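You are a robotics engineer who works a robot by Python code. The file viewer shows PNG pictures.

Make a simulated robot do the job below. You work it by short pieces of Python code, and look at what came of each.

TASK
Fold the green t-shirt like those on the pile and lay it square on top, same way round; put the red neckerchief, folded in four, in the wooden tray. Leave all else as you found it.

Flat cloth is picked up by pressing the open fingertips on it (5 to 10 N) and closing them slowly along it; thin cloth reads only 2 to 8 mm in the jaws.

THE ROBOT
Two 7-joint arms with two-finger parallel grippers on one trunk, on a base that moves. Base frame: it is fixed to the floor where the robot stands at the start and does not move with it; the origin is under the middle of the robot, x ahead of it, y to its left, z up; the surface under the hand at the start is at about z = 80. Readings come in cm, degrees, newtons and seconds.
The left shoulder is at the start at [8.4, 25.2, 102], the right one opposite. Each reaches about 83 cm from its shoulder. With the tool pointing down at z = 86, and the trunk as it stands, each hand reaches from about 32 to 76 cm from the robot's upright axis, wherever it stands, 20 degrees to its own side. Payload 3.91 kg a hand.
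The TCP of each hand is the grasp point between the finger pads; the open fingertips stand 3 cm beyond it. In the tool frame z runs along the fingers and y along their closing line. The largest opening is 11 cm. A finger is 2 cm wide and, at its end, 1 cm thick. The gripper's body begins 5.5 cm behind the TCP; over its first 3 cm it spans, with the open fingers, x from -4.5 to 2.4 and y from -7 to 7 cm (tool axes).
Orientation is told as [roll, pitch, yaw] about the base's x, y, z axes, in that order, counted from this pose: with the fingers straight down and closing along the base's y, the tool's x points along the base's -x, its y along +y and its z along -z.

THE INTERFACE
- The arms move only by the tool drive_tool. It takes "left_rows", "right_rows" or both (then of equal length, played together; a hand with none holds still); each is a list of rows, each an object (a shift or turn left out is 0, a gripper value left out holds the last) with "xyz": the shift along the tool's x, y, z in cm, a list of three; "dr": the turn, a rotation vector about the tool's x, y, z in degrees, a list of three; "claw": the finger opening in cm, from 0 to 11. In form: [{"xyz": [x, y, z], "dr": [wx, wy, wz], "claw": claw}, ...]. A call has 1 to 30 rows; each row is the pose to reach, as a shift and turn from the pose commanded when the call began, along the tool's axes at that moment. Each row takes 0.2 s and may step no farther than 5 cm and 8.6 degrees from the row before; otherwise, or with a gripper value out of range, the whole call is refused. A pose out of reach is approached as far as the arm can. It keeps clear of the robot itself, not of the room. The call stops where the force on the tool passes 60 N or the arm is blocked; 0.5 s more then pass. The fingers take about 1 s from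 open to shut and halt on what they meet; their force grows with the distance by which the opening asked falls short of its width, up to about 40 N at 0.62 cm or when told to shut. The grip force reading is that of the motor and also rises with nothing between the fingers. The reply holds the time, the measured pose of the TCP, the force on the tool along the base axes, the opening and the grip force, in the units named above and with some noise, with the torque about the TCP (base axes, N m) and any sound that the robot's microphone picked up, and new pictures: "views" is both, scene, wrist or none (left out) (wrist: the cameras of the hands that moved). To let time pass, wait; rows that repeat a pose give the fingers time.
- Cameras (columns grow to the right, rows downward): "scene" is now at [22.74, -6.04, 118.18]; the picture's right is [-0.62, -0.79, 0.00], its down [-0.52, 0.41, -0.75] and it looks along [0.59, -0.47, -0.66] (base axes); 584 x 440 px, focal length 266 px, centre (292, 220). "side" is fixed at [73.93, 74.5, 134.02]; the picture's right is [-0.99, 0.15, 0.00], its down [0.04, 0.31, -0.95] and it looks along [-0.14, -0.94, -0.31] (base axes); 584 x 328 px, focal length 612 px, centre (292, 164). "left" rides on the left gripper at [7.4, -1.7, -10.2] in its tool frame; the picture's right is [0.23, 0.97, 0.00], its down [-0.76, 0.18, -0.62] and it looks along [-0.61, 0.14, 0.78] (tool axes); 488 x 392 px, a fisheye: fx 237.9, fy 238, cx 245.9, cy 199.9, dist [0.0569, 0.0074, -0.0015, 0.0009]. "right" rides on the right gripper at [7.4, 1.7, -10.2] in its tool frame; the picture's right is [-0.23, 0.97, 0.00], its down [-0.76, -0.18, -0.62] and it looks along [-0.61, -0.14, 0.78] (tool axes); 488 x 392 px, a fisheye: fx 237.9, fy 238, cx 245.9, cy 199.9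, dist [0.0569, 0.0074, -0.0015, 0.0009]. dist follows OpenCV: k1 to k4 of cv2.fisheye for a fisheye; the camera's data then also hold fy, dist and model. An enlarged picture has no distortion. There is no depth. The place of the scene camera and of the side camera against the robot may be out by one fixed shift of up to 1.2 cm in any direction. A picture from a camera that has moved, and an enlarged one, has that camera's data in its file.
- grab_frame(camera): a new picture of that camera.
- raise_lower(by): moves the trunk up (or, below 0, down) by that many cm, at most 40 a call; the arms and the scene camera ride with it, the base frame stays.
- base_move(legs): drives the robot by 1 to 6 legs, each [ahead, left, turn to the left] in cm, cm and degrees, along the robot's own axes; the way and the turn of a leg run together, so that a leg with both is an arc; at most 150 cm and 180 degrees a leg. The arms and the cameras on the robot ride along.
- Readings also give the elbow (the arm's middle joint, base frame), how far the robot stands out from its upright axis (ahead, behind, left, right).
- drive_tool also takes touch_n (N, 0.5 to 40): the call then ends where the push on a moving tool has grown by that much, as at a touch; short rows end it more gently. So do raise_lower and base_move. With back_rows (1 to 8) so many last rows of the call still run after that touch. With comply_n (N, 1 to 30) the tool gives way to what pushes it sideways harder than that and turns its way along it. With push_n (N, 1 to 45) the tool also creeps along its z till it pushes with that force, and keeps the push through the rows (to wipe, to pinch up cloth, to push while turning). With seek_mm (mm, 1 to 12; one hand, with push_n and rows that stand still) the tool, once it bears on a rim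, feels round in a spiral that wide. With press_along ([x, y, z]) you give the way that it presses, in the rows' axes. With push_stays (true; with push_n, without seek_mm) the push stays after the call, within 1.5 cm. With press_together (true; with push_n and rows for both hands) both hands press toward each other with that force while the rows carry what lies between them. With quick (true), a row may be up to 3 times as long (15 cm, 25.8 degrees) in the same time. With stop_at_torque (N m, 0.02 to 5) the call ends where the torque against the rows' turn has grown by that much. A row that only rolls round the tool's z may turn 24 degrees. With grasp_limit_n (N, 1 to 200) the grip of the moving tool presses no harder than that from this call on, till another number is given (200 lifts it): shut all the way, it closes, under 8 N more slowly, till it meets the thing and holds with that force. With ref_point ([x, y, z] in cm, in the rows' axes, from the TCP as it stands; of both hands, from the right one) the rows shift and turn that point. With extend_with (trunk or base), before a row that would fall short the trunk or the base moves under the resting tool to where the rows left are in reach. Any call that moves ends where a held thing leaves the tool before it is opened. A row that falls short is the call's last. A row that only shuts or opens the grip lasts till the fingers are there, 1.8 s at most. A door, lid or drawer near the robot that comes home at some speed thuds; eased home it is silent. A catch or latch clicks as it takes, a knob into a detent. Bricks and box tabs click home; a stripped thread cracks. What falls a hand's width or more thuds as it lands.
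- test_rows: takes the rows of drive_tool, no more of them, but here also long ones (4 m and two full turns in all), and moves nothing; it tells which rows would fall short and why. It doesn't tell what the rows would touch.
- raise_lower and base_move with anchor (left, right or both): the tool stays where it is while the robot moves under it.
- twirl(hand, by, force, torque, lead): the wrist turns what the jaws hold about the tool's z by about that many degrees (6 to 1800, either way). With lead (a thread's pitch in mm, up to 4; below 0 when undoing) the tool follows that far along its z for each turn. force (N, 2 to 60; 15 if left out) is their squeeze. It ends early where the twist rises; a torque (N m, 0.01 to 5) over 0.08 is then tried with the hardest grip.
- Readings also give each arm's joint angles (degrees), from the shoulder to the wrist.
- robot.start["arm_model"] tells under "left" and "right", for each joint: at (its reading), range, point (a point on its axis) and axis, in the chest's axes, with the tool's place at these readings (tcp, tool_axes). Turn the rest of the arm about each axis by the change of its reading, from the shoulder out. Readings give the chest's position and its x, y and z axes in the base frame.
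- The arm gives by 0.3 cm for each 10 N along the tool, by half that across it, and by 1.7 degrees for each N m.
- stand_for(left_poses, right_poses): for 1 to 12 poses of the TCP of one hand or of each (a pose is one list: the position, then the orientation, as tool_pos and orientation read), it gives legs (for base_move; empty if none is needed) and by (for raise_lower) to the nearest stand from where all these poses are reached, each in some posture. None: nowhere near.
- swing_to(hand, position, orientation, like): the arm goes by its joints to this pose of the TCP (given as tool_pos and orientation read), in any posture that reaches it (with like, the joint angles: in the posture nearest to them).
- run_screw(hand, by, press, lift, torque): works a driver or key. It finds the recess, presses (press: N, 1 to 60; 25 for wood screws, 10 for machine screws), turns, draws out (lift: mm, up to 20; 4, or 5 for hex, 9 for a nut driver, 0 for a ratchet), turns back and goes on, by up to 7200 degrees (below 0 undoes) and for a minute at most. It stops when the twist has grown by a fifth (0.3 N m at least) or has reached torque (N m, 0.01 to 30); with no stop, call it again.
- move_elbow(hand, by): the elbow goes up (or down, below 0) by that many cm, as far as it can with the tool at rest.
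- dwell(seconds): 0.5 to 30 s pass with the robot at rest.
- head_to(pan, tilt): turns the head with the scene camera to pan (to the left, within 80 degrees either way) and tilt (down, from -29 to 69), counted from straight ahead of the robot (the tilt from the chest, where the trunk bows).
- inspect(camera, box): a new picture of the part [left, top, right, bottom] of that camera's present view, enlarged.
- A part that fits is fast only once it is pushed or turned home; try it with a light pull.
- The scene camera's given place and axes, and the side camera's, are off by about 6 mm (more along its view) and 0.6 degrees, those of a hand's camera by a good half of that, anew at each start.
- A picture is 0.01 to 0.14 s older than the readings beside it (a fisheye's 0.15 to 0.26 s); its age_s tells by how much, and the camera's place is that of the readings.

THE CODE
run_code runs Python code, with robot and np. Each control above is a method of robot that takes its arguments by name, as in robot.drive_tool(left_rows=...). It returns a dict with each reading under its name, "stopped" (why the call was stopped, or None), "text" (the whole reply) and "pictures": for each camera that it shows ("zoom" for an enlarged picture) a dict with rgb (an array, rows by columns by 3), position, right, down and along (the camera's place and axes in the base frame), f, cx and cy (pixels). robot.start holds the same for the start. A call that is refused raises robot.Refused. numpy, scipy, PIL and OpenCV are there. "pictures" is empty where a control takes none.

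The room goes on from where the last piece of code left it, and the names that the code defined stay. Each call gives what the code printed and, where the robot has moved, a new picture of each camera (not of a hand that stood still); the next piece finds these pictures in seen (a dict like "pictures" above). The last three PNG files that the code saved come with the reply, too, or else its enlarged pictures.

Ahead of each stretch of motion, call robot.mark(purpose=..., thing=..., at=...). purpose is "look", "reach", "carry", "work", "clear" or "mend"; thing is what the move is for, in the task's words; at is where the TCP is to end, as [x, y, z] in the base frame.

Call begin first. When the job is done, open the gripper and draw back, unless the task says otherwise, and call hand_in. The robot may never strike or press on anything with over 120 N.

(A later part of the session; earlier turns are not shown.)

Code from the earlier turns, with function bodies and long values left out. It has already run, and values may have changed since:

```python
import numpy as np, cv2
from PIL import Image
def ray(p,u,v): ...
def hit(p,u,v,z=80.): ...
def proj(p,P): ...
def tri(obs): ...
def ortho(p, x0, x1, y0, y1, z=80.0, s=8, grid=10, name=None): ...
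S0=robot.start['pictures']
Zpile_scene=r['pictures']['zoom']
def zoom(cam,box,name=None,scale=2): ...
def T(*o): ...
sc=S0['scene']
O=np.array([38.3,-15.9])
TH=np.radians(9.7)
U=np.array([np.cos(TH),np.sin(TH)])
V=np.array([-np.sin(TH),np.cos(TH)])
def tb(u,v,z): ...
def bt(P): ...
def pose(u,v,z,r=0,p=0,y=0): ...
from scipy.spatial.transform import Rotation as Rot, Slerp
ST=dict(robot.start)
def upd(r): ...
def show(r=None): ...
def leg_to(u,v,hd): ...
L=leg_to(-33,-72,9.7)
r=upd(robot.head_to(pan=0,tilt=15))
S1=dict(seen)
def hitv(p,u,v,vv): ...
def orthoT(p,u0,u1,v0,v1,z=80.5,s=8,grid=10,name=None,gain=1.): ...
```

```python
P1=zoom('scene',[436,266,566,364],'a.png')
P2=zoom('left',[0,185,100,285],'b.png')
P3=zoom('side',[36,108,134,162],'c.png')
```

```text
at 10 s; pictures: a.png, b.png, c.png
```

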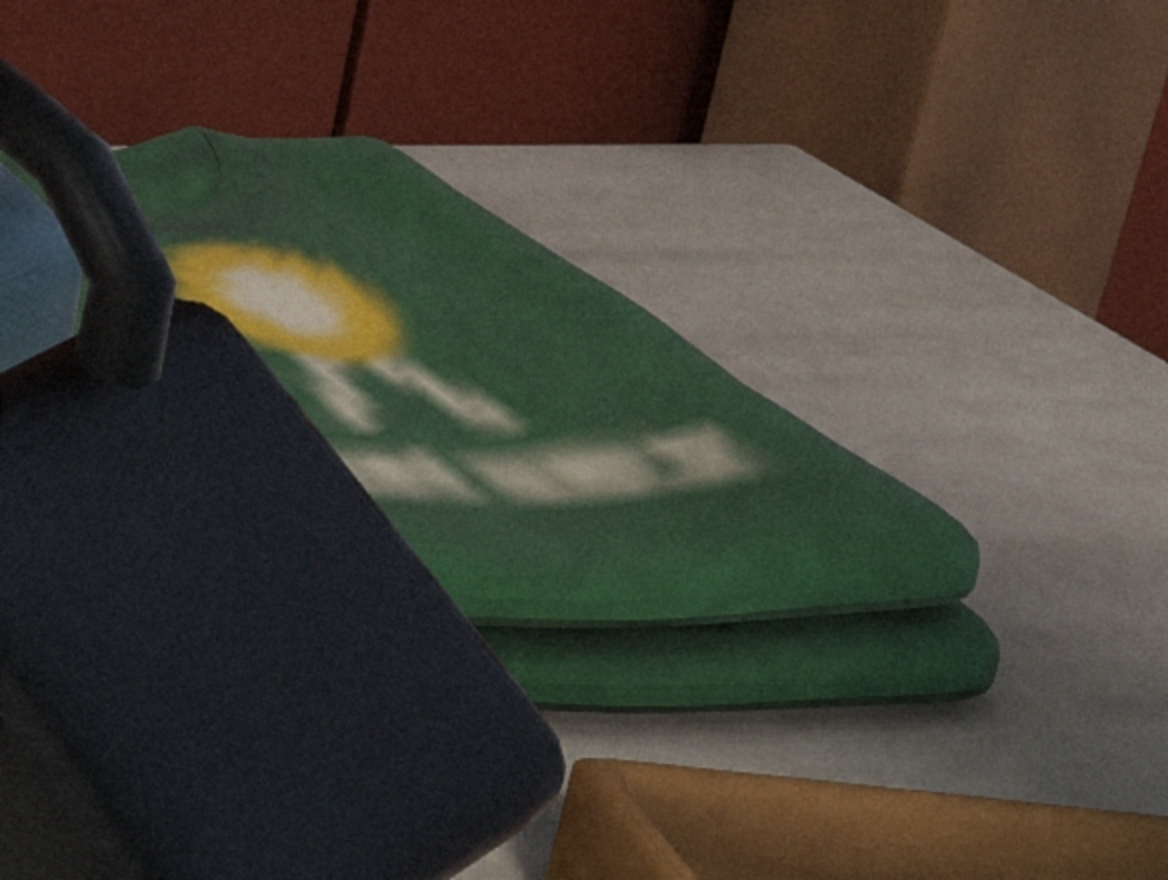

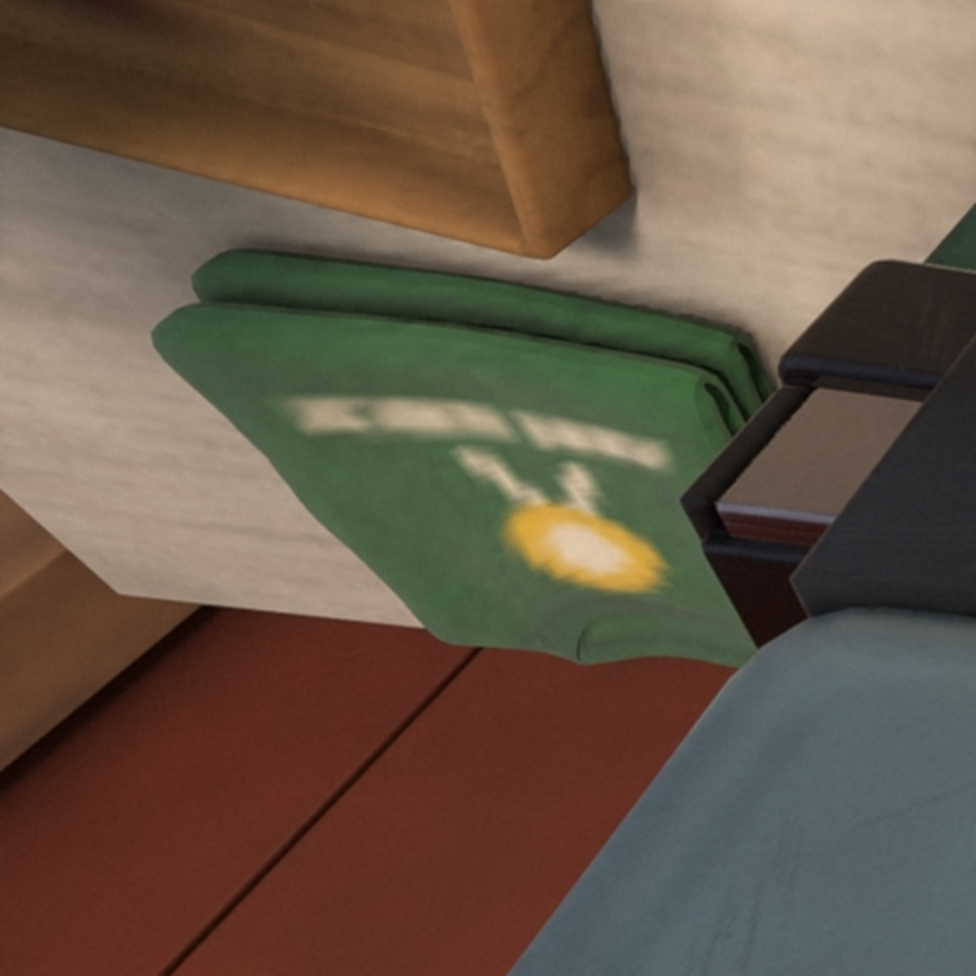

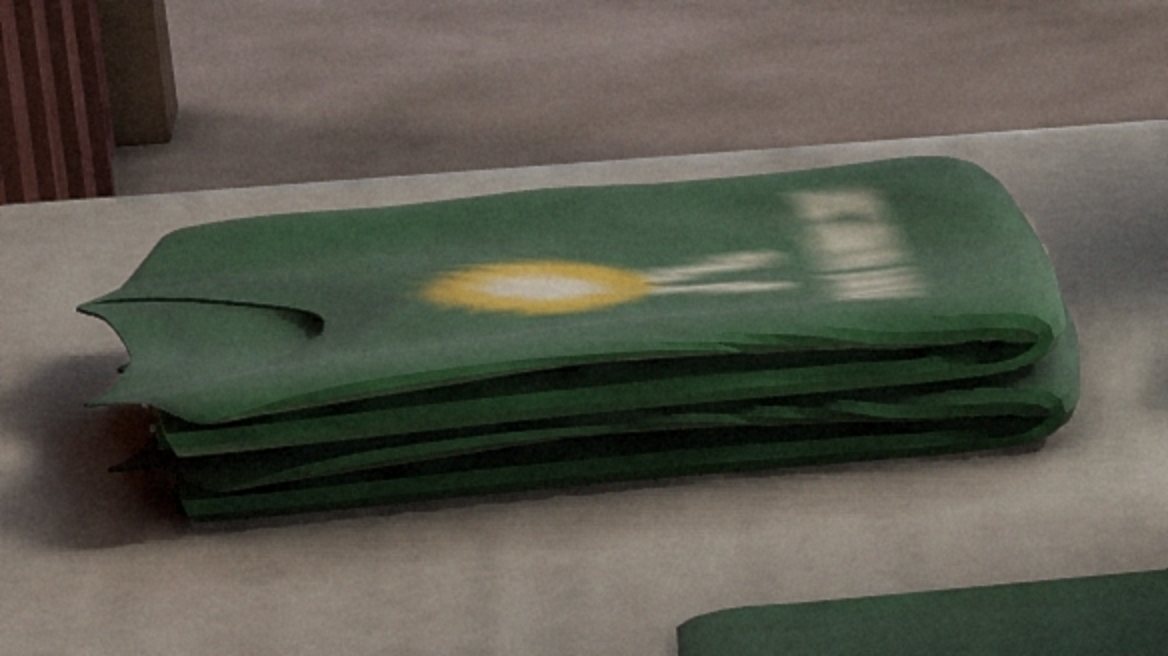

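```python
def TT(*o):
    X,e=tri([(p,u/2,v/2) for p,u,v in o]); return bt(X).round(1),e
def H(p,u,v,z,k=2): return bt(hit(p,u/k,v/k,z)).round(1)
print('medal',TT((P1,280,300),(P2,586,549),(P3,537,287),(Zpile_scene,521,398)))
print('medal no side',TT((P1,280,300),(P2,586,549),(Zpile_scene,521,398)))
print('neck R',TT((P1,193,127),(P2,582,663),(P3,78,308)))
print('far right corner',TT((P1,375,138),(P2,445,641),(P3,175,232),(Zpile_scene,432,305)))
print('fold right',TT((P1,978,555),(P2,153,335),(Zpile_scene,953,405)))
print('fold left',TT((P2,708,378),(P3,1050,330),(Zpile_scene,730,520)))
print('fold left low',TT((P2,742,342),(P3,1062,412),(Zpile_scene,718,592)))
print('far left',TT((P3,210,422),(Zpile_scene,170,400)))
orthoT(P1,35,80,-140,-95,z=85,s=12,grid=5,name='a.png',gain=1.5)
orthoT(P2,35,80,-140,-95,z=85,s=12,grid=5,name='b.png',gain=1.3)
print([H(S1['left'],*q,80.5,1) for q in [(108,109),(290,142),(289,120),(362,100)]])
```

```text
medal (array([  56.2, -113.8,   84.7]), [0.62, 0.75, 0.6, 1.15])
medal no side (array([  57.8, -115.2,   84. ]), [0.25, 0.91, 0.74])
neck R (array([  67.3, -118.3,   84. ]), [0.77, 0.47, 0.29])
far right corner (array([  65.5, -122.6,   84.9]), [0.68, 0.74, 0.66, 1.12])
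fold right (array([  46.4, -125.5,   84. ]), [0.25, 0.63, 0.5])
fold left (array([  43.4, -105.2,   84.6]), [0.82, 0.31, 1.08])
fold left low (array([  43.3, -105.2,   82.5]), [0.71, 0.42, 1.06])
far left (array([  63.1, -100.3,   85.8]), [0.6, 0.6])
[array([ 17.4, -93.6,  80.5]), array([ 16.8, -65.3,  80.5]), array([ 13.5, -66.6,  80.5]), array([  7.1, -57.2,  80.5])]
at 10 s; pictures: a.png, b.png
```

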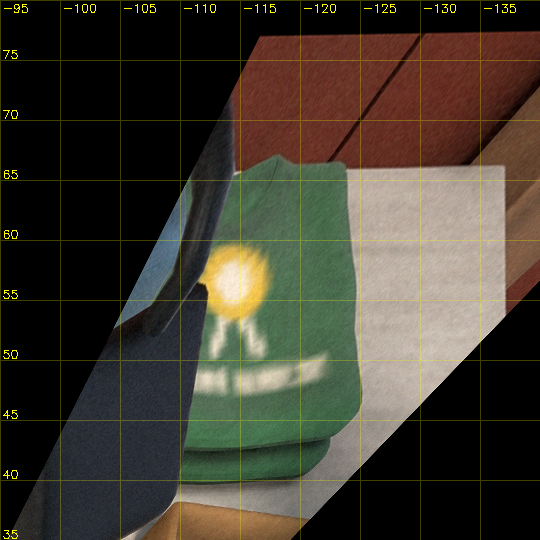

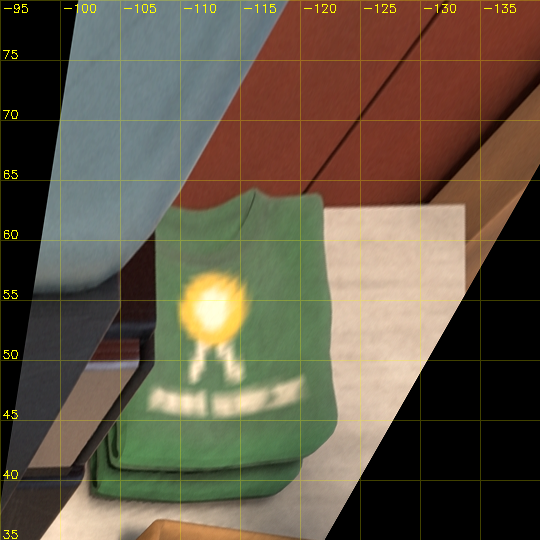

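```python
R0=np.diag([-1.,1.,-1.])
def Rof(o): return Rot.from_euler('xyz',o,degrees=True).as_matrix()@R0
def oriof(R): return Rot.from_matrix(R@R0).as_euler('xyz',degrees=True).round(2).tolist()
RT=Rot.from_euler('z',9.7,degrees=True).as_matrix()
def RR(yaw=0,tu=0,tv=0):
    """yaw about vertical in table frame; then fingers tilted to point toward +u by tu, toward +v by tv"""
    t=np.array([tv,-tu,0.])
    return RT@Rot.from_rotvec(t,degrees=True).as_matrix()@Rot.from_euler('z',yaw,degrees=True).as_matrix()@R0
def cur(h): return np.array(ST[h+'_tool_pos'],float),Rof(ST[h+'_orientation'])
def torow(p0,Ra,p,R,claw=None):
    d={'xyz':(Ra.T@(p-p0)).round(3).tolist(),'dr':Rot.from_matrix(Ra.T@R).as_rotvec(degrees=True).round(3).tolist()}
    if claw is not None: d['claw']=round(float(claw),2)
    return d
def tipP(u,v,z,R): return tb(u,v,z)-3*R[:,2]   # TCP for fingertips at (u,v,z)
def test(h,poses,du=0,dv=0,pr=True):
    p0,Ra=cur(h);sh=np.array([*(du*U+dv*V),0])
    r=robot.test_rows(**{h+'_rows':[torow(p0,Ra,p-sh,R) for p,R in poses]})
    if pr: print(h,du,dv,r['text'][:600])
    return r
AM=robot.start['arm_model']
def fk(h,q):
    m=AM[h];R=np.eye(3);t=np.zeros(3);pts=[]
    for i in range(7):
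        a=np.array(m['axis'][i]);a=a/np.linalg.norm(a);p=np.array(m['point'][i]);pts.append(R@p+t)
        Ri=Rot.from_rotvec(a*np.radians(q[i]-m['at'][i])).as_matrix()
        t=R@(p-Ri@p)+t;R=R@Ri
    return R@np.array(m['tcp'])+t,R@np.array(m['tool_axes']).T,np.array(pts)
def chest(): return np.array(ST['chest position']),np.array(ST['chest axes']).T
c,C=chest()
for h in('left','right'):
    p,R,pts=fk(h,ST[h+'_joint angles']);print(c+C@p,oriof(C@R),ST[h+'_tool_pos'])
for du in (8,12):
  for dv in (-4,):
    test('left',[(tb(11,-60,92),RR(-90)),(tb(11,-60,83.5),RR(-90)),(tb(25,-60,96),RR(-90,-10)),(tipP(39,-60,83,RR(-90,-25)),RR(-90,-25)),(tipP(43,-60,89,RR(-90,-10)),RR(-90,-10))],du,dv)
    test('right',[(tb(20,-91,92),RR(90)),(tb(20,-91,83.5),RR(90)),(tb(25,-91,88),RR(90,-20)),(tipP(29,-91,82.5,RR(90,-40)),RR(90,-40)),(tipP(35,-91,87,RR(90,-40)),RR(90,-40))],du,dv)
```

```text
[ 61.65111755 -86.54268479 103.41037706] [0.05, -0.12, 10.98] [61.67, -86.56, 103.39]
[  67.14894559 -125.54260929   95.94235921] [0.0, -0.38, 10.57] [67.19, -125.56, 95.98]
left 8 -4 left hand would fall short: row 4, 5 (row 4: joint 6 at its end (1 is at the shoulder); short by 1.1 cm and 1.0 degrees; the last pose is in reach with the trunk moved by -5.0 cm; with extend_with the robot looks for a place from which the rows are in reach)
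right 8 -4 right hand would fall short: row 4, 5 (row 4: joint 2 at its end (1 is at the shoulder); short by 5.0 cm and 17.0 degrees; no clear posture reaches the last pose from here; it does with the base 10.0 cm ahead and 0.0 to the left; it does with the tool turned by [5.0, -30.0, 0.0] degrees about the base axes; with extend_with the robot looks for a place from which the rows are in reach)
left 12 -4 every row is in reach
right 12 -4 right hand would fall short: row 4, 5 (row 4: joint 2 at its end (1 is at the shoulder); short by 2.8 cm and 9.0 degrees; another posture of the arm reaches the last pose; with extend_with the robot looks for a place from which the rows are in reach)
at 10 s; pictures: scene, side
```

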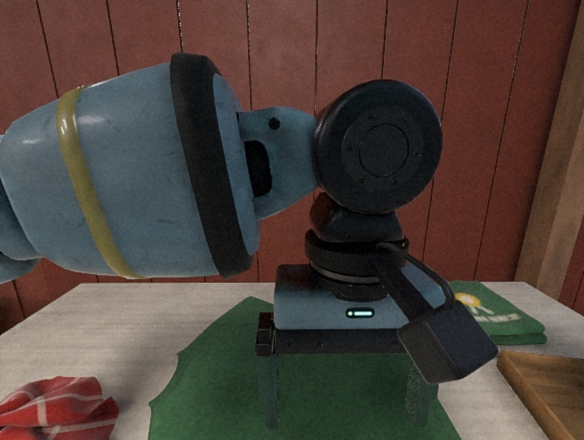

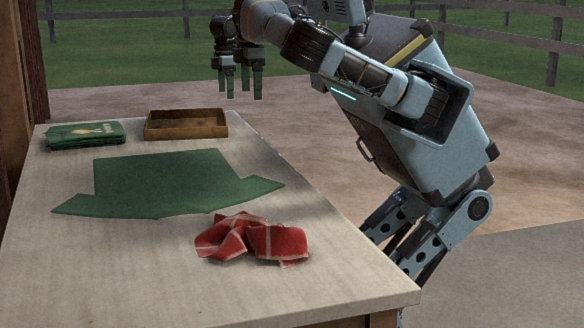

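```python
from scipy.optimize import least_squares
_AX={h:[np.array(a)/np.linalg.norm(a) for a in AM[h]['axis']] for h in AM}
_PT={h:[np.array(a) for a in AM[h]['point']] for h in AM}
def rod(a,t):
    K=np.array([[0,-a[2],a[1]],[a[2],0,-a[0]],[-a[1],a[0],0]]);return np.eye(3)+np.sin(t)*K+(1-np.cos(t))*K@K
def fkJ(h,q):
    m=AM[h];R=np.eye(3);t=np.zeros(3);pts=[];axs=[]
    for i in range(7):
        a=_AX[h][i];p=_PT[h][i];pts.append(R@p+t);axs.append(R@a)
        Ri=rod(a,np.radians(q[i]-m['at'][i]));t=R@(p-Ri@p)+t;R=R@Ri
    P=R@np.array(m['tcp'])+t;pts=np.array(pts);axs=np.array(axs)
    return P,R@np.array(m['tool_axes']).T,pts,np.vstack([np.cross(axs,P-pts).T,axs.T*20])
def chest_at(u,v,hd,dz=0):
    Rz=Rot.from_euler('z',hd,degrees=True).as_matrix()
    b=ST['robot x, y, heading'];c,C=chest();Rb=Rot.from_euler('z',b[2],degrees=True).as_matrix()
    return tb(u,v,0)+Rz@Rb.T@(c-np.array([b[0],b[1],0]))+np.array([0,0,dz]),Rz@Rb.T@C
def ik(h,p,R,q0,ch=None,it=60):
    c,C=ch or chest();pl=C.T@(p-c);Rl=C.T@R;rg=np.array(AM[h]['range'],float);lo=rg[:,0]+2;hi=rg[:,1]-2
    q=np.clip(np.array(q0,float),lo,hi);mid=(lo+hi)/2;hw=(hi-lo)/2
    for k in range(it):
        P,Rc,pts,J=fkJ(h,q);e=np.r_[pl-P,20*Rot.from_matrix(Rl@Rc.T).as_rotvec()]
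        x=(q-mid)/hw;w=1/(1+30*np.abs(x)**12);Jw=J*w
        Ji=(Jw.T@np.linalg.inv(Jw@J.T+1.0*np.eye(6)))
        g=-0.1*x**7*(k<it-12);dq=Ji@e+(np.eye(7)-Ji@J)@g
        n=np.abs(dq).max();dq*=min(1,.25/max(n,1e-9));q=np.clip(q+np.degrees(dq),lo,hi)
    P,Rc,pts,J=fkJ(h,q);e=np.r_[pl-P,20*Rot.from_matrix(Rl@Rc.T).as_rotvec()]
    return q,np.linalg.norm(e),(C@pts.T).T+c
def chain(h,poses,q0,ch,pr=True):
    q=q0;out=[]
    for p,R in poses:
        q,e,pts=ik(h,p,R,q,ch);out.append((q,e,pts))
        if pr: print(h,bt(p).round(0),'err %.1f'%e,q.round(0),'elbow',bt(pts[3]).round(0),'wrist',bt(pts[5]).round(0))
    return out
ch=chest_at(-20,-74,9.7)
qL=ST['left_joint angles'];qRm=[150,20,-84,89,115,-98,-40]
PL=[(tb(11,-60,92),RR(-90)),(tb(11,-60,83.5),RR(-90)),(tb(25,-60,96),RR(-90,-10)),(tipP(39,-60,83,RR(-90,-25)),RR(-90,-25)),(tipP(43,-60,89,RR(-90,-10)),RR(-90,-10))]
PR=[(tb(20,-91,92),RR(90)),(tb(20,-91,83.5),RR(90)),(tb(25,-91,88),RR(90,-20)),(tipP(29,-91,82.5,RR(90,-40)),RR(90,-40)),(tipP(35,-91,87,RR(90,-40)),RR(90,-40))]
chain('left',PL,qL,ch);chain('right',PR,qRm,ch);chain('right',PR,ST['right_joint angles'],ch)
ch=chest_at(-13,-74,9.7)
PL2=[(tb(59,-58,92),RR(-90)),(tb(59,-58,83.5),RR(-90)),(tb(45,-58,96),RR(-90,10)),(tipP(31,-58,83,RR(-90,35)),RR(-90,35))]
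PR2=[(tb(50,-91,92),RR(90)),(tb(50,-91,83.5),RR(90)),(tipP(41,-91,82.5,RR(90,40)),RR(90,40))]
chain('left',PL2,qL,ch);chain('right',PR2,qRm,ch);
```

```text
left [ 11. -60.  92.] err 0.0 [142.  41. -85. 141. 110. -90.  11.] elbow [ 14. -29. 110.] wrist [ 11. -60. 111.]
left [ 11. -60.  84.] err 1.6 [133.  40. -97. 142.  93. -84.  14.] elbow [ 16. -30. 106.] wrist [ 12. -60. 103.]
left [ 25. -60.  96.] err 0.0 [147.  35. -96. 106. 119. -95. -19.] elbow [ 15. -32. 113.] wrist [ 28. -60. 115.]
left [ 40. -60.  86.] err 0.0 [ 136.   10. -117.   47.  129. -101.  -57.] elbow [ 21. -46. 107.] wrist [ 48. -60. 103.]
left [ 44. -60.  92.] err 0.0 [ 142.   13. -110.   52.  119.  -96.  -54.] elbow [ 20. -44. 111.] wrist [ 47. -60. 111.]
right [ 20. -91.  92.] err 0.0 [142.  46. -92. 127. 106. -91.  -9.] elbow [  12. -121.  110.] wrist [ 20. -91. 111.]
right [ 20. -91.  84.] err 0.0 [133.  46. -98. 129.  93. -85.  -7.] elbow [  13. -121.  105.] wrist [ 20. -91. 103.]
right [ 25. -91.  88.] err 0.0 [ 141.   37. -104.  104.  119.  -92.  -27.] elbow [  15. -117.  109.] wrist [ 31. -91. 106.]
right [ 31. -91.  85.] err 0.0 [ 138.   21. -119.   71.  137. -102.  -49.] elbow [  19. -109.  108.] wrist [ 43. -91.  99.]
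right [ 37. -91.  89.] err 0.1 [ 140.    8. -130.   44.  146. -113.  -63.] elbow [  21. -102.  109.] wrist [ 49. -91. 104.]
right [ 20. -91.  92.] err 0.0 [-31. 135.  80. 127. 108. -86. -11.] elbow [  12. -121.  112.] wrist [ 20. -91. 111.]
right [ 20. -91.  84.] err 0.0 [-40. 135.  74. 129.  95. -79.  -8.] elbow [  13. -121.  108.] wrist [ 20. -91. 103.]
right [ 25. -91.  88.] err 0.0 [-43. 142.  81. 104. 117. -95. -25.] elbow [  16. -117.  107.] wrist [ 31. -91. 106.]
right [ 31. -91.  85.] err 7.2 [ -57.  145.   88.   73.  120. -113.  -38.] elbow [  17. -116.  101.] wrist [ 43. -99.  99.]
right [ 37. -91.  89.] err 14.2 [ -48.  145.   79.   56.  125. -113.  -48.] elbow [  17. -116.  105.] wrist [  47. -108.  104.]
left [ 59. -58.  92.] err 0.5 [ 134.   -3. -101.   11.  103.  -96.  -76.] elbow [ 28. -53. 107.] wrist [ 58. -58. 111.]
left [ 59. -58.  84.] err 0.1 [126.  -2. -96.  12.  96. -90. -76.] elbow [ 28. -53. 102.] wrist [ 59. -58. 102.]
left [ 45. -58.  96.] err 0.0 [143.  33. -94.  91.  97. -90. -31.] elbow [ 24. -33. 111.] wrist [ 42. -58. 115.]
left [ 29. -58.  85.] err 2.3 [ 135.   44. -103.  142.   55.  -88.   14.] elbow [ 21. -28. 106.] wrist [ 20. -58. 101.]
right [ 50. -91.  92.] err 0.0 [ 140.   24. -102.   69.  105.  -90.  -47.] elbow [  26. -110.  110.] wrist [ 50. -91. 111.]
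right [ 50. -91.  84.] err 0.0 [130.  25. -99.  71.  97. -85. -45.] elbow [  26. -111.  105.] wrist [ 50. -91. 103.]
right [ 39. -91.  85.] err 0.0 [126.  46. -97. 129.  47. -82.  -2.] elbow [  20. -121.  102.] wrist [ 27. -91.  99.]
at 10 s; pictures: none, as the robot has not moved
```

```python
def simswing(h,q0,q1,ch,n=10):
    c,C=ch
    for s in np.linspace(0,1,n+1):
        q=np.array(q0)*(1-s)+np.array(q1)*s;P,R,pts,J=fkJ(h,q)
        print('%.1f'%s,'tcp',bt(c+C@P).round(0),'z',(RT.T@C@R[:,2]).round(2),'elbow',bt(c+C@pts[3]).round(0),'wrist',bt(c+C@pts[5]).round(0))
ch=chest()
q1,e,_=ik('right',tb(12,-96,98),RR(90),qRm,ch);print(q1.round(1),e)
simswing('right',ST['right_joint angles'],q1,ch)
```

```text
[150.5  57.4 -93.3 117.6 111.  -99.8 -27.5] 3.001237739654371e-14
0.0 tcp [  10. -113.   96.] z [ 0.01  0.   -1.  ] elbow [ -18. -126.  115.] wrist [  10. -113.  115.]
0.1 tcp [   9. -115.   95.] z [ 0.02  0.08 -1.  ] elbow [ -21. -127.  112.] wrist [   8. -116.  114.]
0.2 tcp [   8. -115.   94.] z [ 0.03  0.17 -0.99] elbow [ -22. -128.  109.] wrist [   7. -118.  113.]
0.3 tcp [   8. -114.   93.] z [ 0.04  0.25 -0.97] elbow [ -22. -128.  106.] wrist [   7. -118.  111.]
0.4 tcp [   8. -111.   92.] z [ 0.03  0.32 -0.95] elbow [ -20. -128.  103.] wrist [   8. -117.  110.]
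0.5 tcp [   9. -108.   92.] z [ 0.    0.36 -0.93] elbow [ -17. -128.  101.] wrist [   9. -115.  109.]
0.6 tcp [  10. -105.   92.] z [-0.02  0.37 -0.93] elbow [ -14. -127.  100.] wrist [  11. -112.  110.]
0.7 tcp [  11. -102.   93.] z [-0.05  0.33 -0.94] elbow [ -11. -126.  101.] wrist [  12. -108.  111.]
0.8 tcp [ 12. -99.  94.] z [-0.05  0.26 -0.97] elbow [  -8. -125.  103.] wrist [  13. -104.  113.]
0.9 tcp [ 12. -97.  96.] z [-0.04  0.14 -0.99] elbow [  -6. -123.  107.] wrist [  13. -100.  115.]
1.0 tcp [ 12. -96.  98.] z [-0. -0. -1.] elbow [  -4. -121.  111.] wrist [ 12. -96. 117.]
at 10 s; pictures: none, as the robot has not moved
```

```python
def interp(p0,Ra,keys,step=4.,rstep=7.5,c0=None):
    """keys: (p,R,claw or None[,n]) -> list of (p,R,claw)"""
    out=[]
    for k in keys:
        p,R=k[0],k[1];cl=k[2] if len(k)>2 else None
        rv=Rot.from_matrix(Ra.T@R).as_rotvec()
        n=k[3] if len(k)>3 else max(1,int(np.ceil(max(np.linalg.norm(p-p0)/step,np.degrees(np.linalg.norm(rv))/rstep))))
        for i in range(1,n+1):
            s=i/n;out.append((p0+(p-p0)*s,Ra@Rot.from_rotvec(rv*s).as_matrix(),None if cl is None else (cl if c0 is None else c0+(cl-c0)*s)))
        p0,Ra=p,R
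        if cl is not None: c0=cl
    return out
def rows_of(h,path):
    p0,Ra=cur(h);return [torow(p0,Ra,p,R,c) for p,R,c in path]
def path_of(h,keys,**kw): return interp(*cur(h),keys,c0=ST[h+'_opening'],**kw)
def play(L=None,R=None,dry=False,quiet=False,**kw):
    if L is not None and R is not None:
        n=max(len(L),len(R));L=L+[L[-1]]*(n-len(L));R=R+[R[-1]]*(n-len(R))
    a={}
    if L is not None:a['left_rows']=rows_of('left',L)
    if R is not None:a['right_rows']=rows_of('right',R)
    if dry:
        r=robot.test_rows(**a);print(len(list(a.values())[0]),'rows:',r['text'][:700]);return r
    r=upd(robot.drive_tool(**a,**kw))
    if not quiet: show(r)
    ex=[l for l in r['text'].split('\n') if not any(l.startswith(k) for k in('time','left_','right_','trunk','robot x','stands','chest','head'))]
    if ex: print('TEXT',ex)
    return r
def go(L=None,R=None,step=4.,rstep=7.5,**kw):
    return play(None if L is None else path_of('left',L,step=step,rstep=rstep),None if R is None else path_of('right',R,step=step,rstep=rstep),**kw)
tR=tb(10,-87,102)
q1,e,_=ik('right',tR,RR(90+1.2),qRm);print(q1.round(0),e)
kL=[(tb(2,-54,97),RR(-90+1.2),3.6)]
r=go(L=kL,dry=True)
if 'every row' in r['text']:
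    robot.mark(purpose='reach',thing='green t-shirt (near sleeve)',at=kL[0][0].tolist())
    go(L=kL,quiet=True)
    robot.mark(purpose='reach',thing='green t-shirt (near hem corner)',at=tR.tolist())
    r=upd(robot.swing_to(hand='right',position=tR.tolist(),orientation=oriof(RR(91.2)),like=q1.round(1).tolist()));show(r)
    robot.mark(purpose='reach',thing='green t-shirt (near side)',at=tb(20,-91,102).tolist())
    r=upd(robot.base_move(legs=[leg_to(-22,-74.5,9.7)]))
    r=upd(robot.head_to(pan=0,tilt=48));show()
```

```text
[ 152.   43.  -88.  116.  118. -100.  -15.] 3.0843219037282556e-14
13 rows: every row is in reach
TEXT ["left joints allow a turn about the tool's z of: [180.0, -180.0]"]
t 18.0 stopped None
left uvz [  2.   -53.99  97.03] ori [0.1, 0.2, -79.2] F [0.4, 0.0, 0.2] open 3.61 grip 0.1 q [135.6, 42.0, -70.9, 133.1, 114.4, -103.2, 5.5]
right uvz [ 10.   -87.01 102.04] ori [-0.1, 0.0, 100.7] F [0.0, -0.3, -0.1] open 11.0 grip 0.0 q [149.1, 43.1, -83.5, 115.6, 116.5, -102.5, -13.6]
base uv [-31.9 -70.3] 10.9 chest [25.15, -89.24, 103.03] bow 34.0
t 21.1 stopped None
left uvz [ 12.11 -59.07  97.03] ori [0.1, 0.2, -80.5] F [0.1, 0.1, -0.1] open 3.61 grip 0.1 q [135.6, 42.0, -70.9, 133.1, 114.4, -103.2, 5.4]
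right uvz [ 19.36 -92.27 102.  ] ori [-0.1, 0.0, 99.4] F [0.1, -0.1, -0.1] open 11.0 grip 0.0 q [149.0, 43.1, -83.4, 115.7, 116.5, -102.4, -13.5]
base uv [-22.1 -74.4] 9.5 chest [35.5, -91.99, 103.05] bow 34.2
at 21 s; pictures: scene, right, left, side
```

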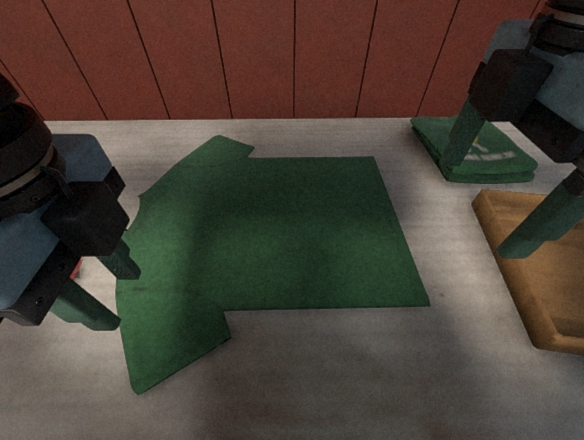

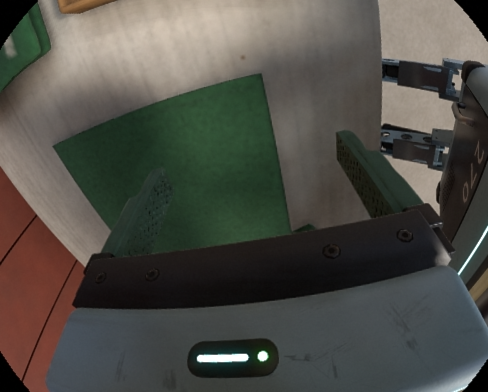

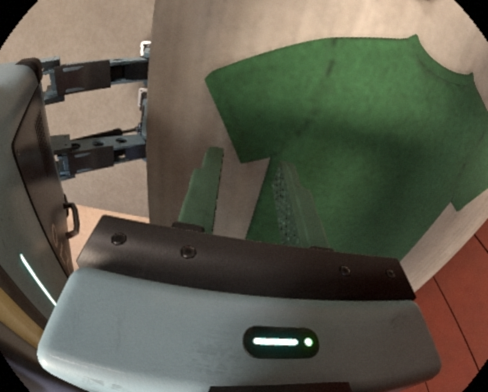

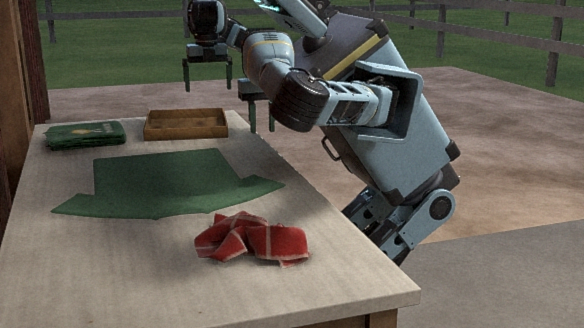

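```python
S2=dict(seen)
Q1=zoom('scene',[100,120,470,400],'a.png')
a=orthoT(S2['left'],0,70,-75,-35,z=80.3,s=10,grid=5,gain=1.2);b=orthoT(S2['right'],0,70,-115,-75,z=80.3,s=10,grid=5,gain=1.5)
Image.fromarray(np.hstack([a,b])).save('b.png')
orthoT(S2['scene'],0,75,-135,-35,z=80.3,s=10,grid=5,gain=1.6,name='c.png')
```

```text
at 21 s; pictures: a.png, b.png, c.png
```

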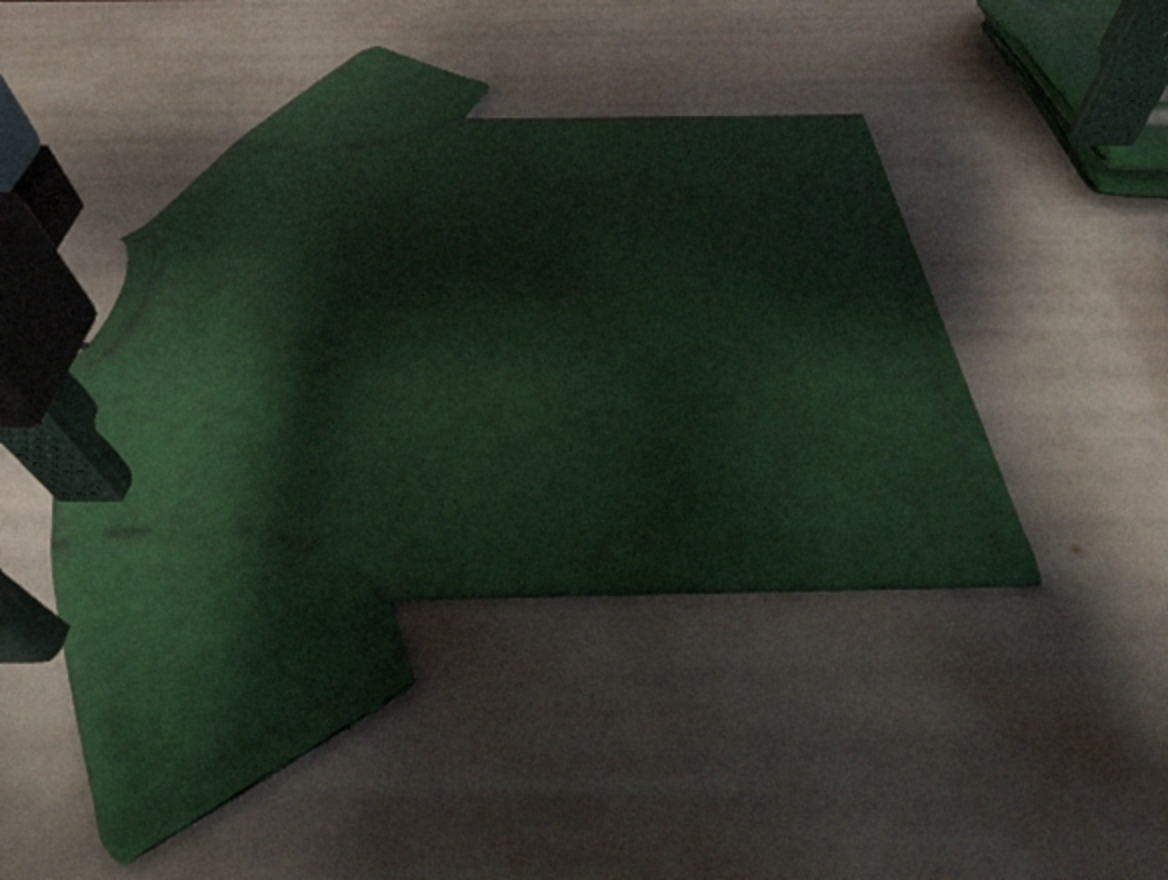

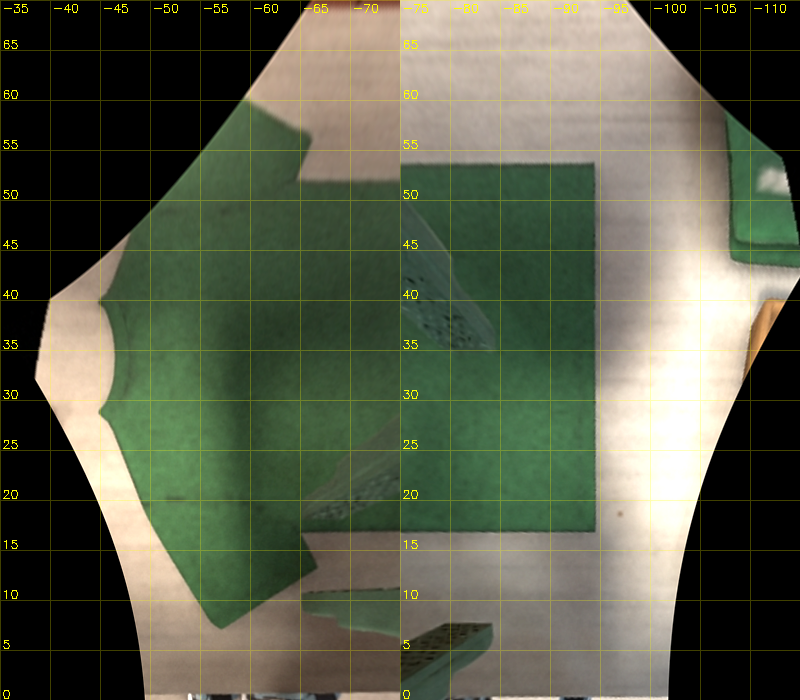

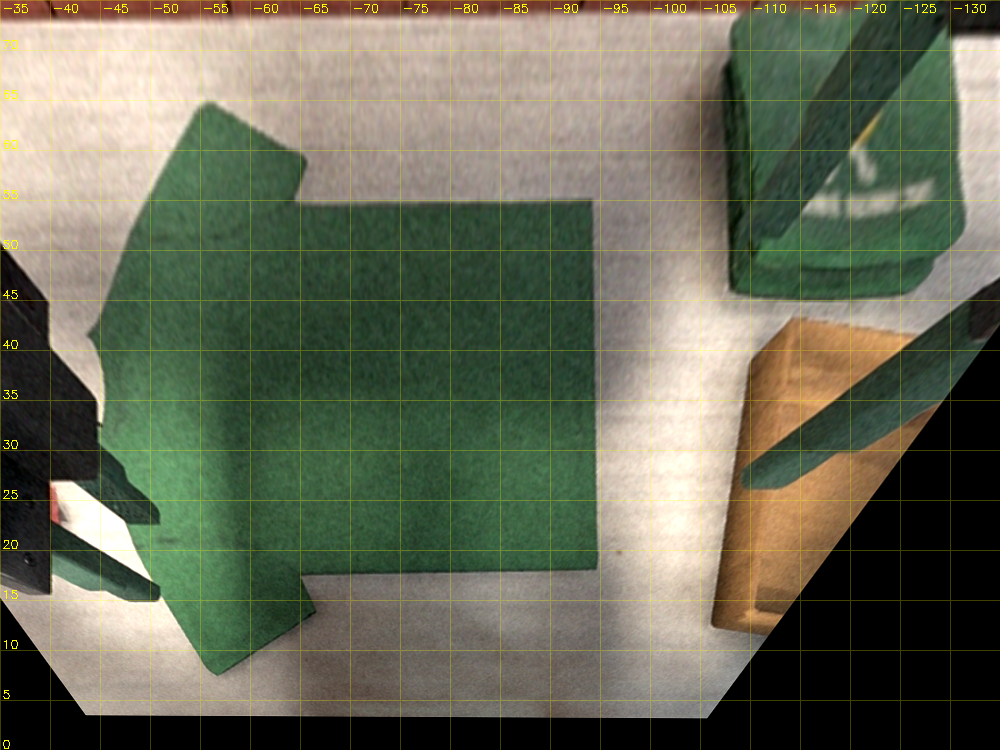

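```python
kL=[(tb(12.0,-59.5,84.8),RR(-90),4.0,6)];kR=[(tb(19.8,-92.2,84.8),RR(90),4.0,6)]
r=go(kL,kR,dry=True)
robot.mark(purpose='reach',thing='green t-shirt (near sleeve and hem corner)',at=kL[0][0].tolist())
r=go(kL,kR)
```

```text
6 rows: every row is in reach
t 22.7 stopped None
left uvz [ 11.99 -59.45  84.81] ori [0.0, -0.1, -80.5] F [0.3, 0.3, 0.3] open 3.89 grip 0.0 q [121.4, 43.7, -82.4, 139.7, 92.6, -95.1, 6.1]
right uvz [ 19.72 -92.19  84.76] ori [0.0, 0.2, 99.7] F [-0.1, 0.0, -0.1] open 4.0 grip 0.1 q [132.2, 45.8, -95.1, 125.5, 94.4, -87.4, -11.0]
base uv [-22.1 -74.4] 9.5 chest [35.48, -91.98, 103.08] bow 34.2
TEXT ["left joints allow a turn about the tool's z of: [170.0, -160.0]", "right joints allow a turn about the tool's z of: [180.0, -160.0]"]
at 23 s; pictures: scene, right, left, side
```

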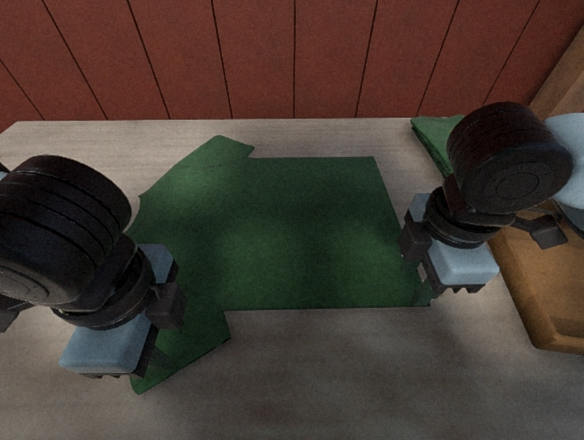

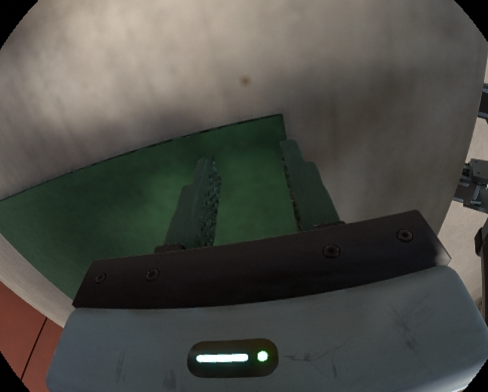

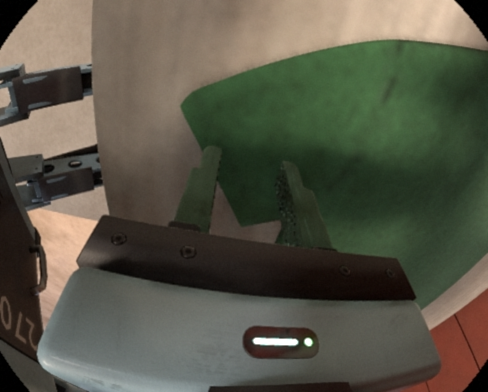

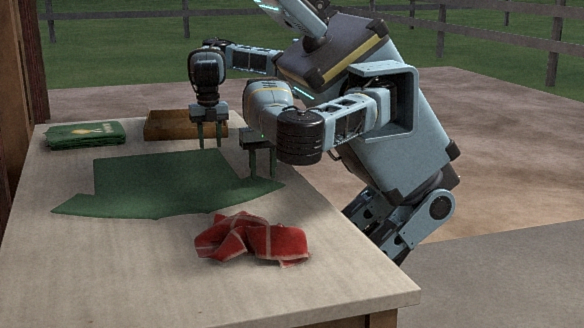

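```python
S3=dict(seen)
def foot(p,h,z=80.3,name=None,box=None,opening=None,k=2,gain=1.4):
    P,R=cur(h);o=ST[h+'_opening'] if opening is None else opening
    im=cv2.resize(np.clip(p['rgb']*gain,0,255).astype(np.uint8),None,fx=k,fy=k,interpolation=cv2.INTER_CUBIC)
    for s in(1,-1):
        q=np.array([P+R@np.array([x,s*y,3]) for x,y in[(-1,o/2),(1,o/2),(1,o/2+1),(-1,o/2+1)]])
        cv2.polylines(im,[np.round(proj(p,q)*k).astype(np.int32)],True,(0,255,255),1)
        q=q+R[:,2]*((z-q[:,2:3])/R[2,2])
        cv2.polylines(im,[np.round(proj(p,q)*k).astype(np.int32)],True,(255,0,0),1)
    if name: Image.fromarray(im).save(name)
    return im
zl=zoom('left',[160,70,330,240]);zr=zoom('right',[165,70,335,240])
foot(zl,'left',name='a.png');foot(zr,'right',name='b.png')
print('hem corner',bt(tri([(S3['right'],283.5,114),(S2['right'],262,73)])[0]),bt(hit(S3['right'],283.5,114,80.3)))
print('sleeve low',bt(tri([(S3['left'],241,226),(S2['left'],241,162.5)])[0]),bt(hit(S3['left'],241,226,80.3)))
```

```text
hem corner [ 16.7378124  -94.62837896  80.85583682] [ 16.71137014 -94.42884326  80.3       ]
sleeve low [ 13.26328199 -67.0021252   79.66764678] [ 13.13132524 -66.38467176  80.3       ]
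at 23 s; pictures: a.png, b.png
```

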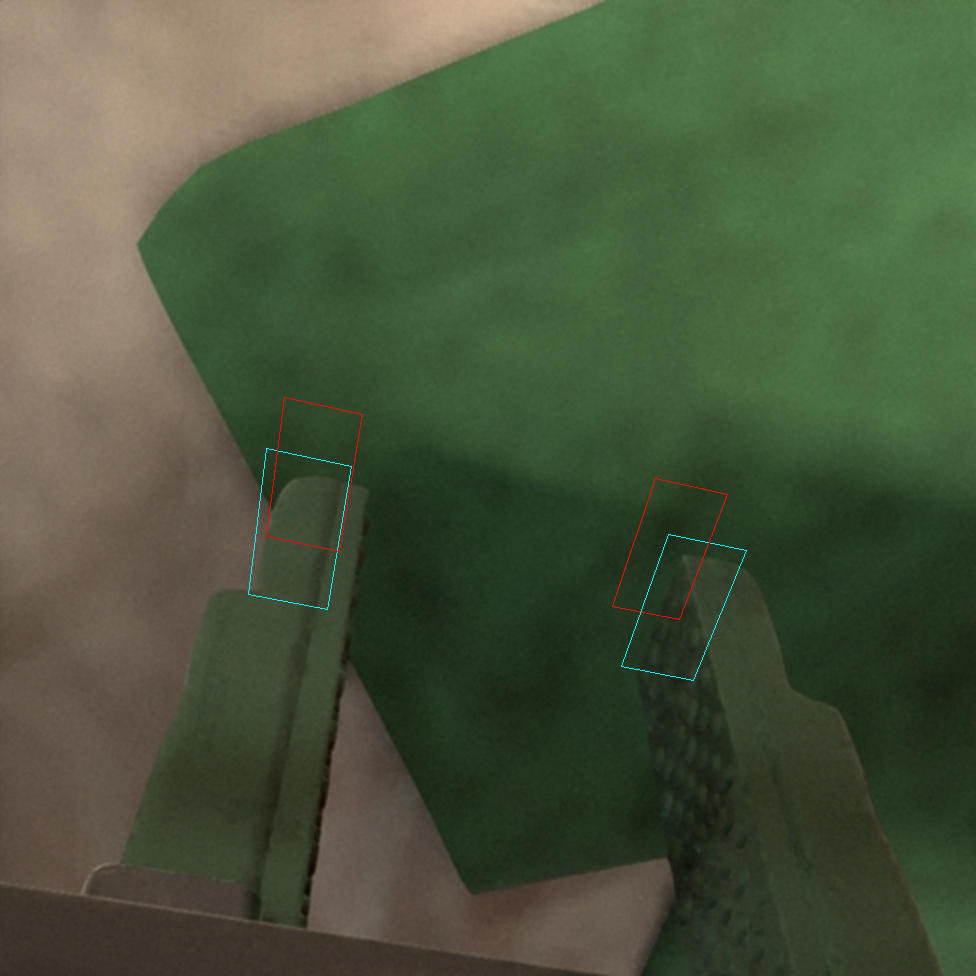

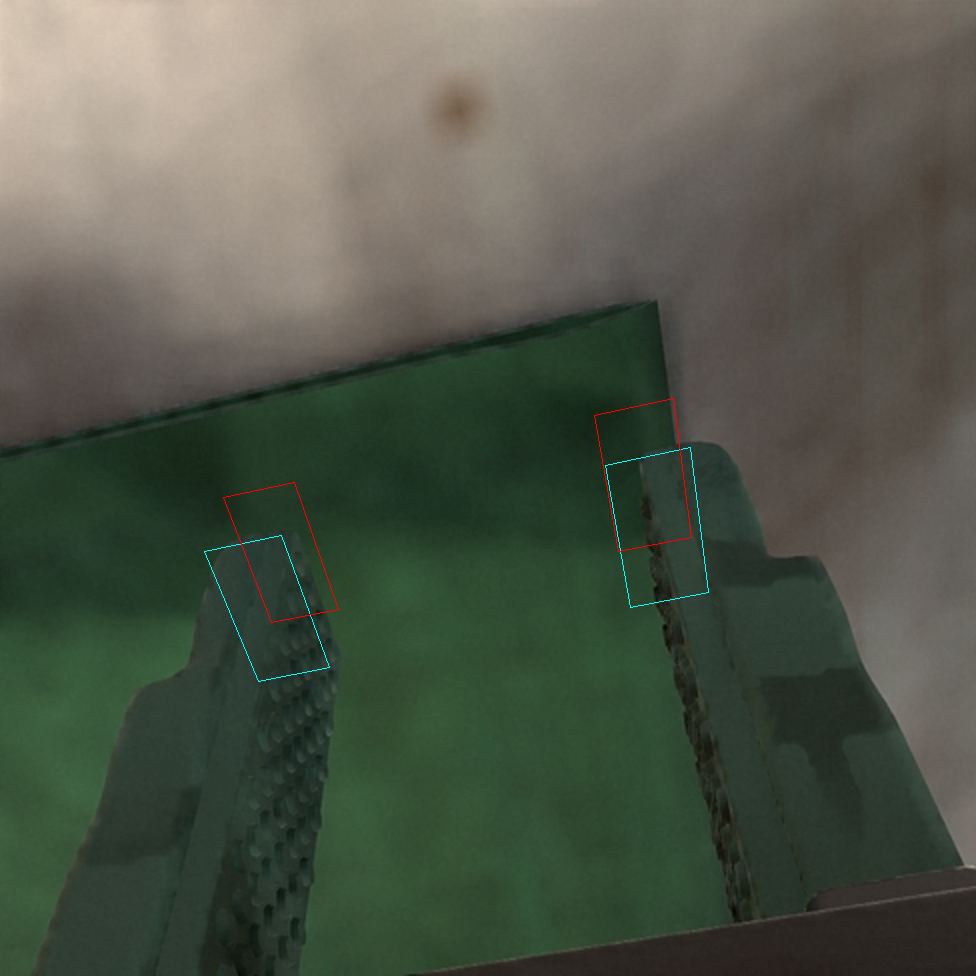

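```python
CAMFIX={'left':(-0.19,-0.2),'right':(-0.33,0.08)}
def fix(p,h):
    q=dict(p);a,b=CAMFIX[h];q['position']=np.array(p['position'])+a*np.array(p['right'])+b*np.array(p['down']);return q
kL=[(tb(12.0,-59.5,84.3),RR(-90),None,2),(tb(12.0,-59.5,84.3),RR(-90),None,5)];kR=[(tb(20.2,-92.3,84.3),RR(90),None,2),(tb(20.2,-92.3,84.3),RR(90),None,5)]
robot.mark(purpose='reach',thing='green t-shirt (near sleeve and hem corner)',at=tb(12,-59.5,83.2).tolist())
r=go(kL,kR,push_n=7)
```

```text
t 24.2 stopped None
left uvz [ 11.97 -59.54  83.15] ori [0.1, -0.2, -80.1] F [1.5, 0.3, 5.8] open 3.89 grip 0.1 q [119.3, 43.6, -84.0, 139.8, 89.1, -94.3, 6.5]
right uvz [ 20.28 -92.26  83.44] ori [-0.4, -0.3, 99.7] F [-1.2, -1.0, 7.8] open 4.0 grip 0.1 q [130.5, 46.0, -95.7, 124.6, 92.2, -86.1, -11.9]
base uv [-22.1 -74.4] 9.5 chest [35.42, -92.02, 103.08] bow 34.1
TEXT ["left joints allow a turn about the tool's z of: [170.0, -160.0]", "right joints allow a turn about the tool's z of: [180.0, -160.0]"]
at 24 s; pictures: scene, right, left, side
```

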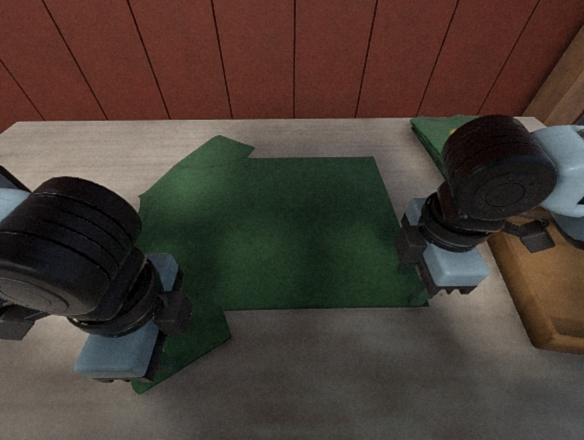

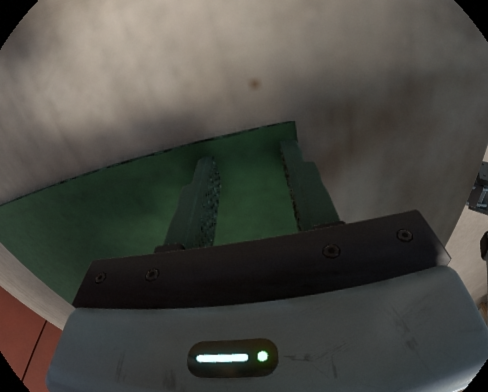

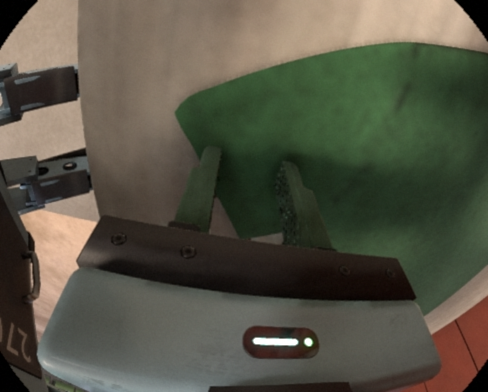

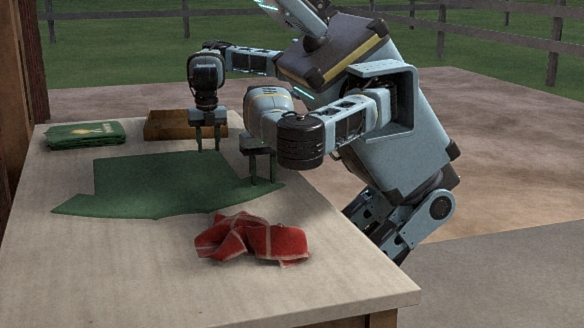

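```python
def pinch_path(h,shift=(0,0),n=10,hold=2):
    p,R=cur(h);o=ST[h+'_opening'];d=np.array([*(shift[0]*U+shift[1]*V),0.])
    d=d-R[:,2]*(d@R[:,2])*0
    return [(p+d*min(1,i/n),R,max(0,o*(1-i/n))) for i in range(1,n+1+hold)]
robot.mark(purpose='work',thing='green t-shirt (pinch near side)',at=tb(13.7,-59.5,83.2).tolist())
r=play(pinch_path('left',(1.7,0)),pinch_path('right',(1.7,0)),push_n=7)
zl=zoom('left',[160,70,330,240],'a.png');zr=zoom('right',[165,70,335,240],'b.png');zs=zoom('side',[170,120,310,200],'c.png')
```

```text
t 26.9 stopped None
left uvz [ 13.62 -59.58  83.15] ori [-0.1, -0.2, -80.2] F [-2.1, 0.0, 7.8] open 0.25 grip 30.2 q [119.2, 43.5, -83.8, 136.6, 89.1, -94.4, 3.4]
right uvz [ 21.89 -92.28  83.47] ori [-0.3, -0.2, 99.7] F [-1.6, -0.3, 6.3] open 0.36 grip 40.1 q [130.1, 44.9, -95.4, 121.1, 92.3, -86.4, -14.4]
base uv [-22.1 -74.4] 9.6 chest [35.39, -92.02, 103.07] bow 34.1
TEXT ["left joints allow a turn about the tool's z of: [170.0, -170.0]", "right joints allow a turn about the tool's z of: [180.0, -150.0]"]
at 27 s; pictures: scene, right, left, side, a.png, b.png, c.png
```

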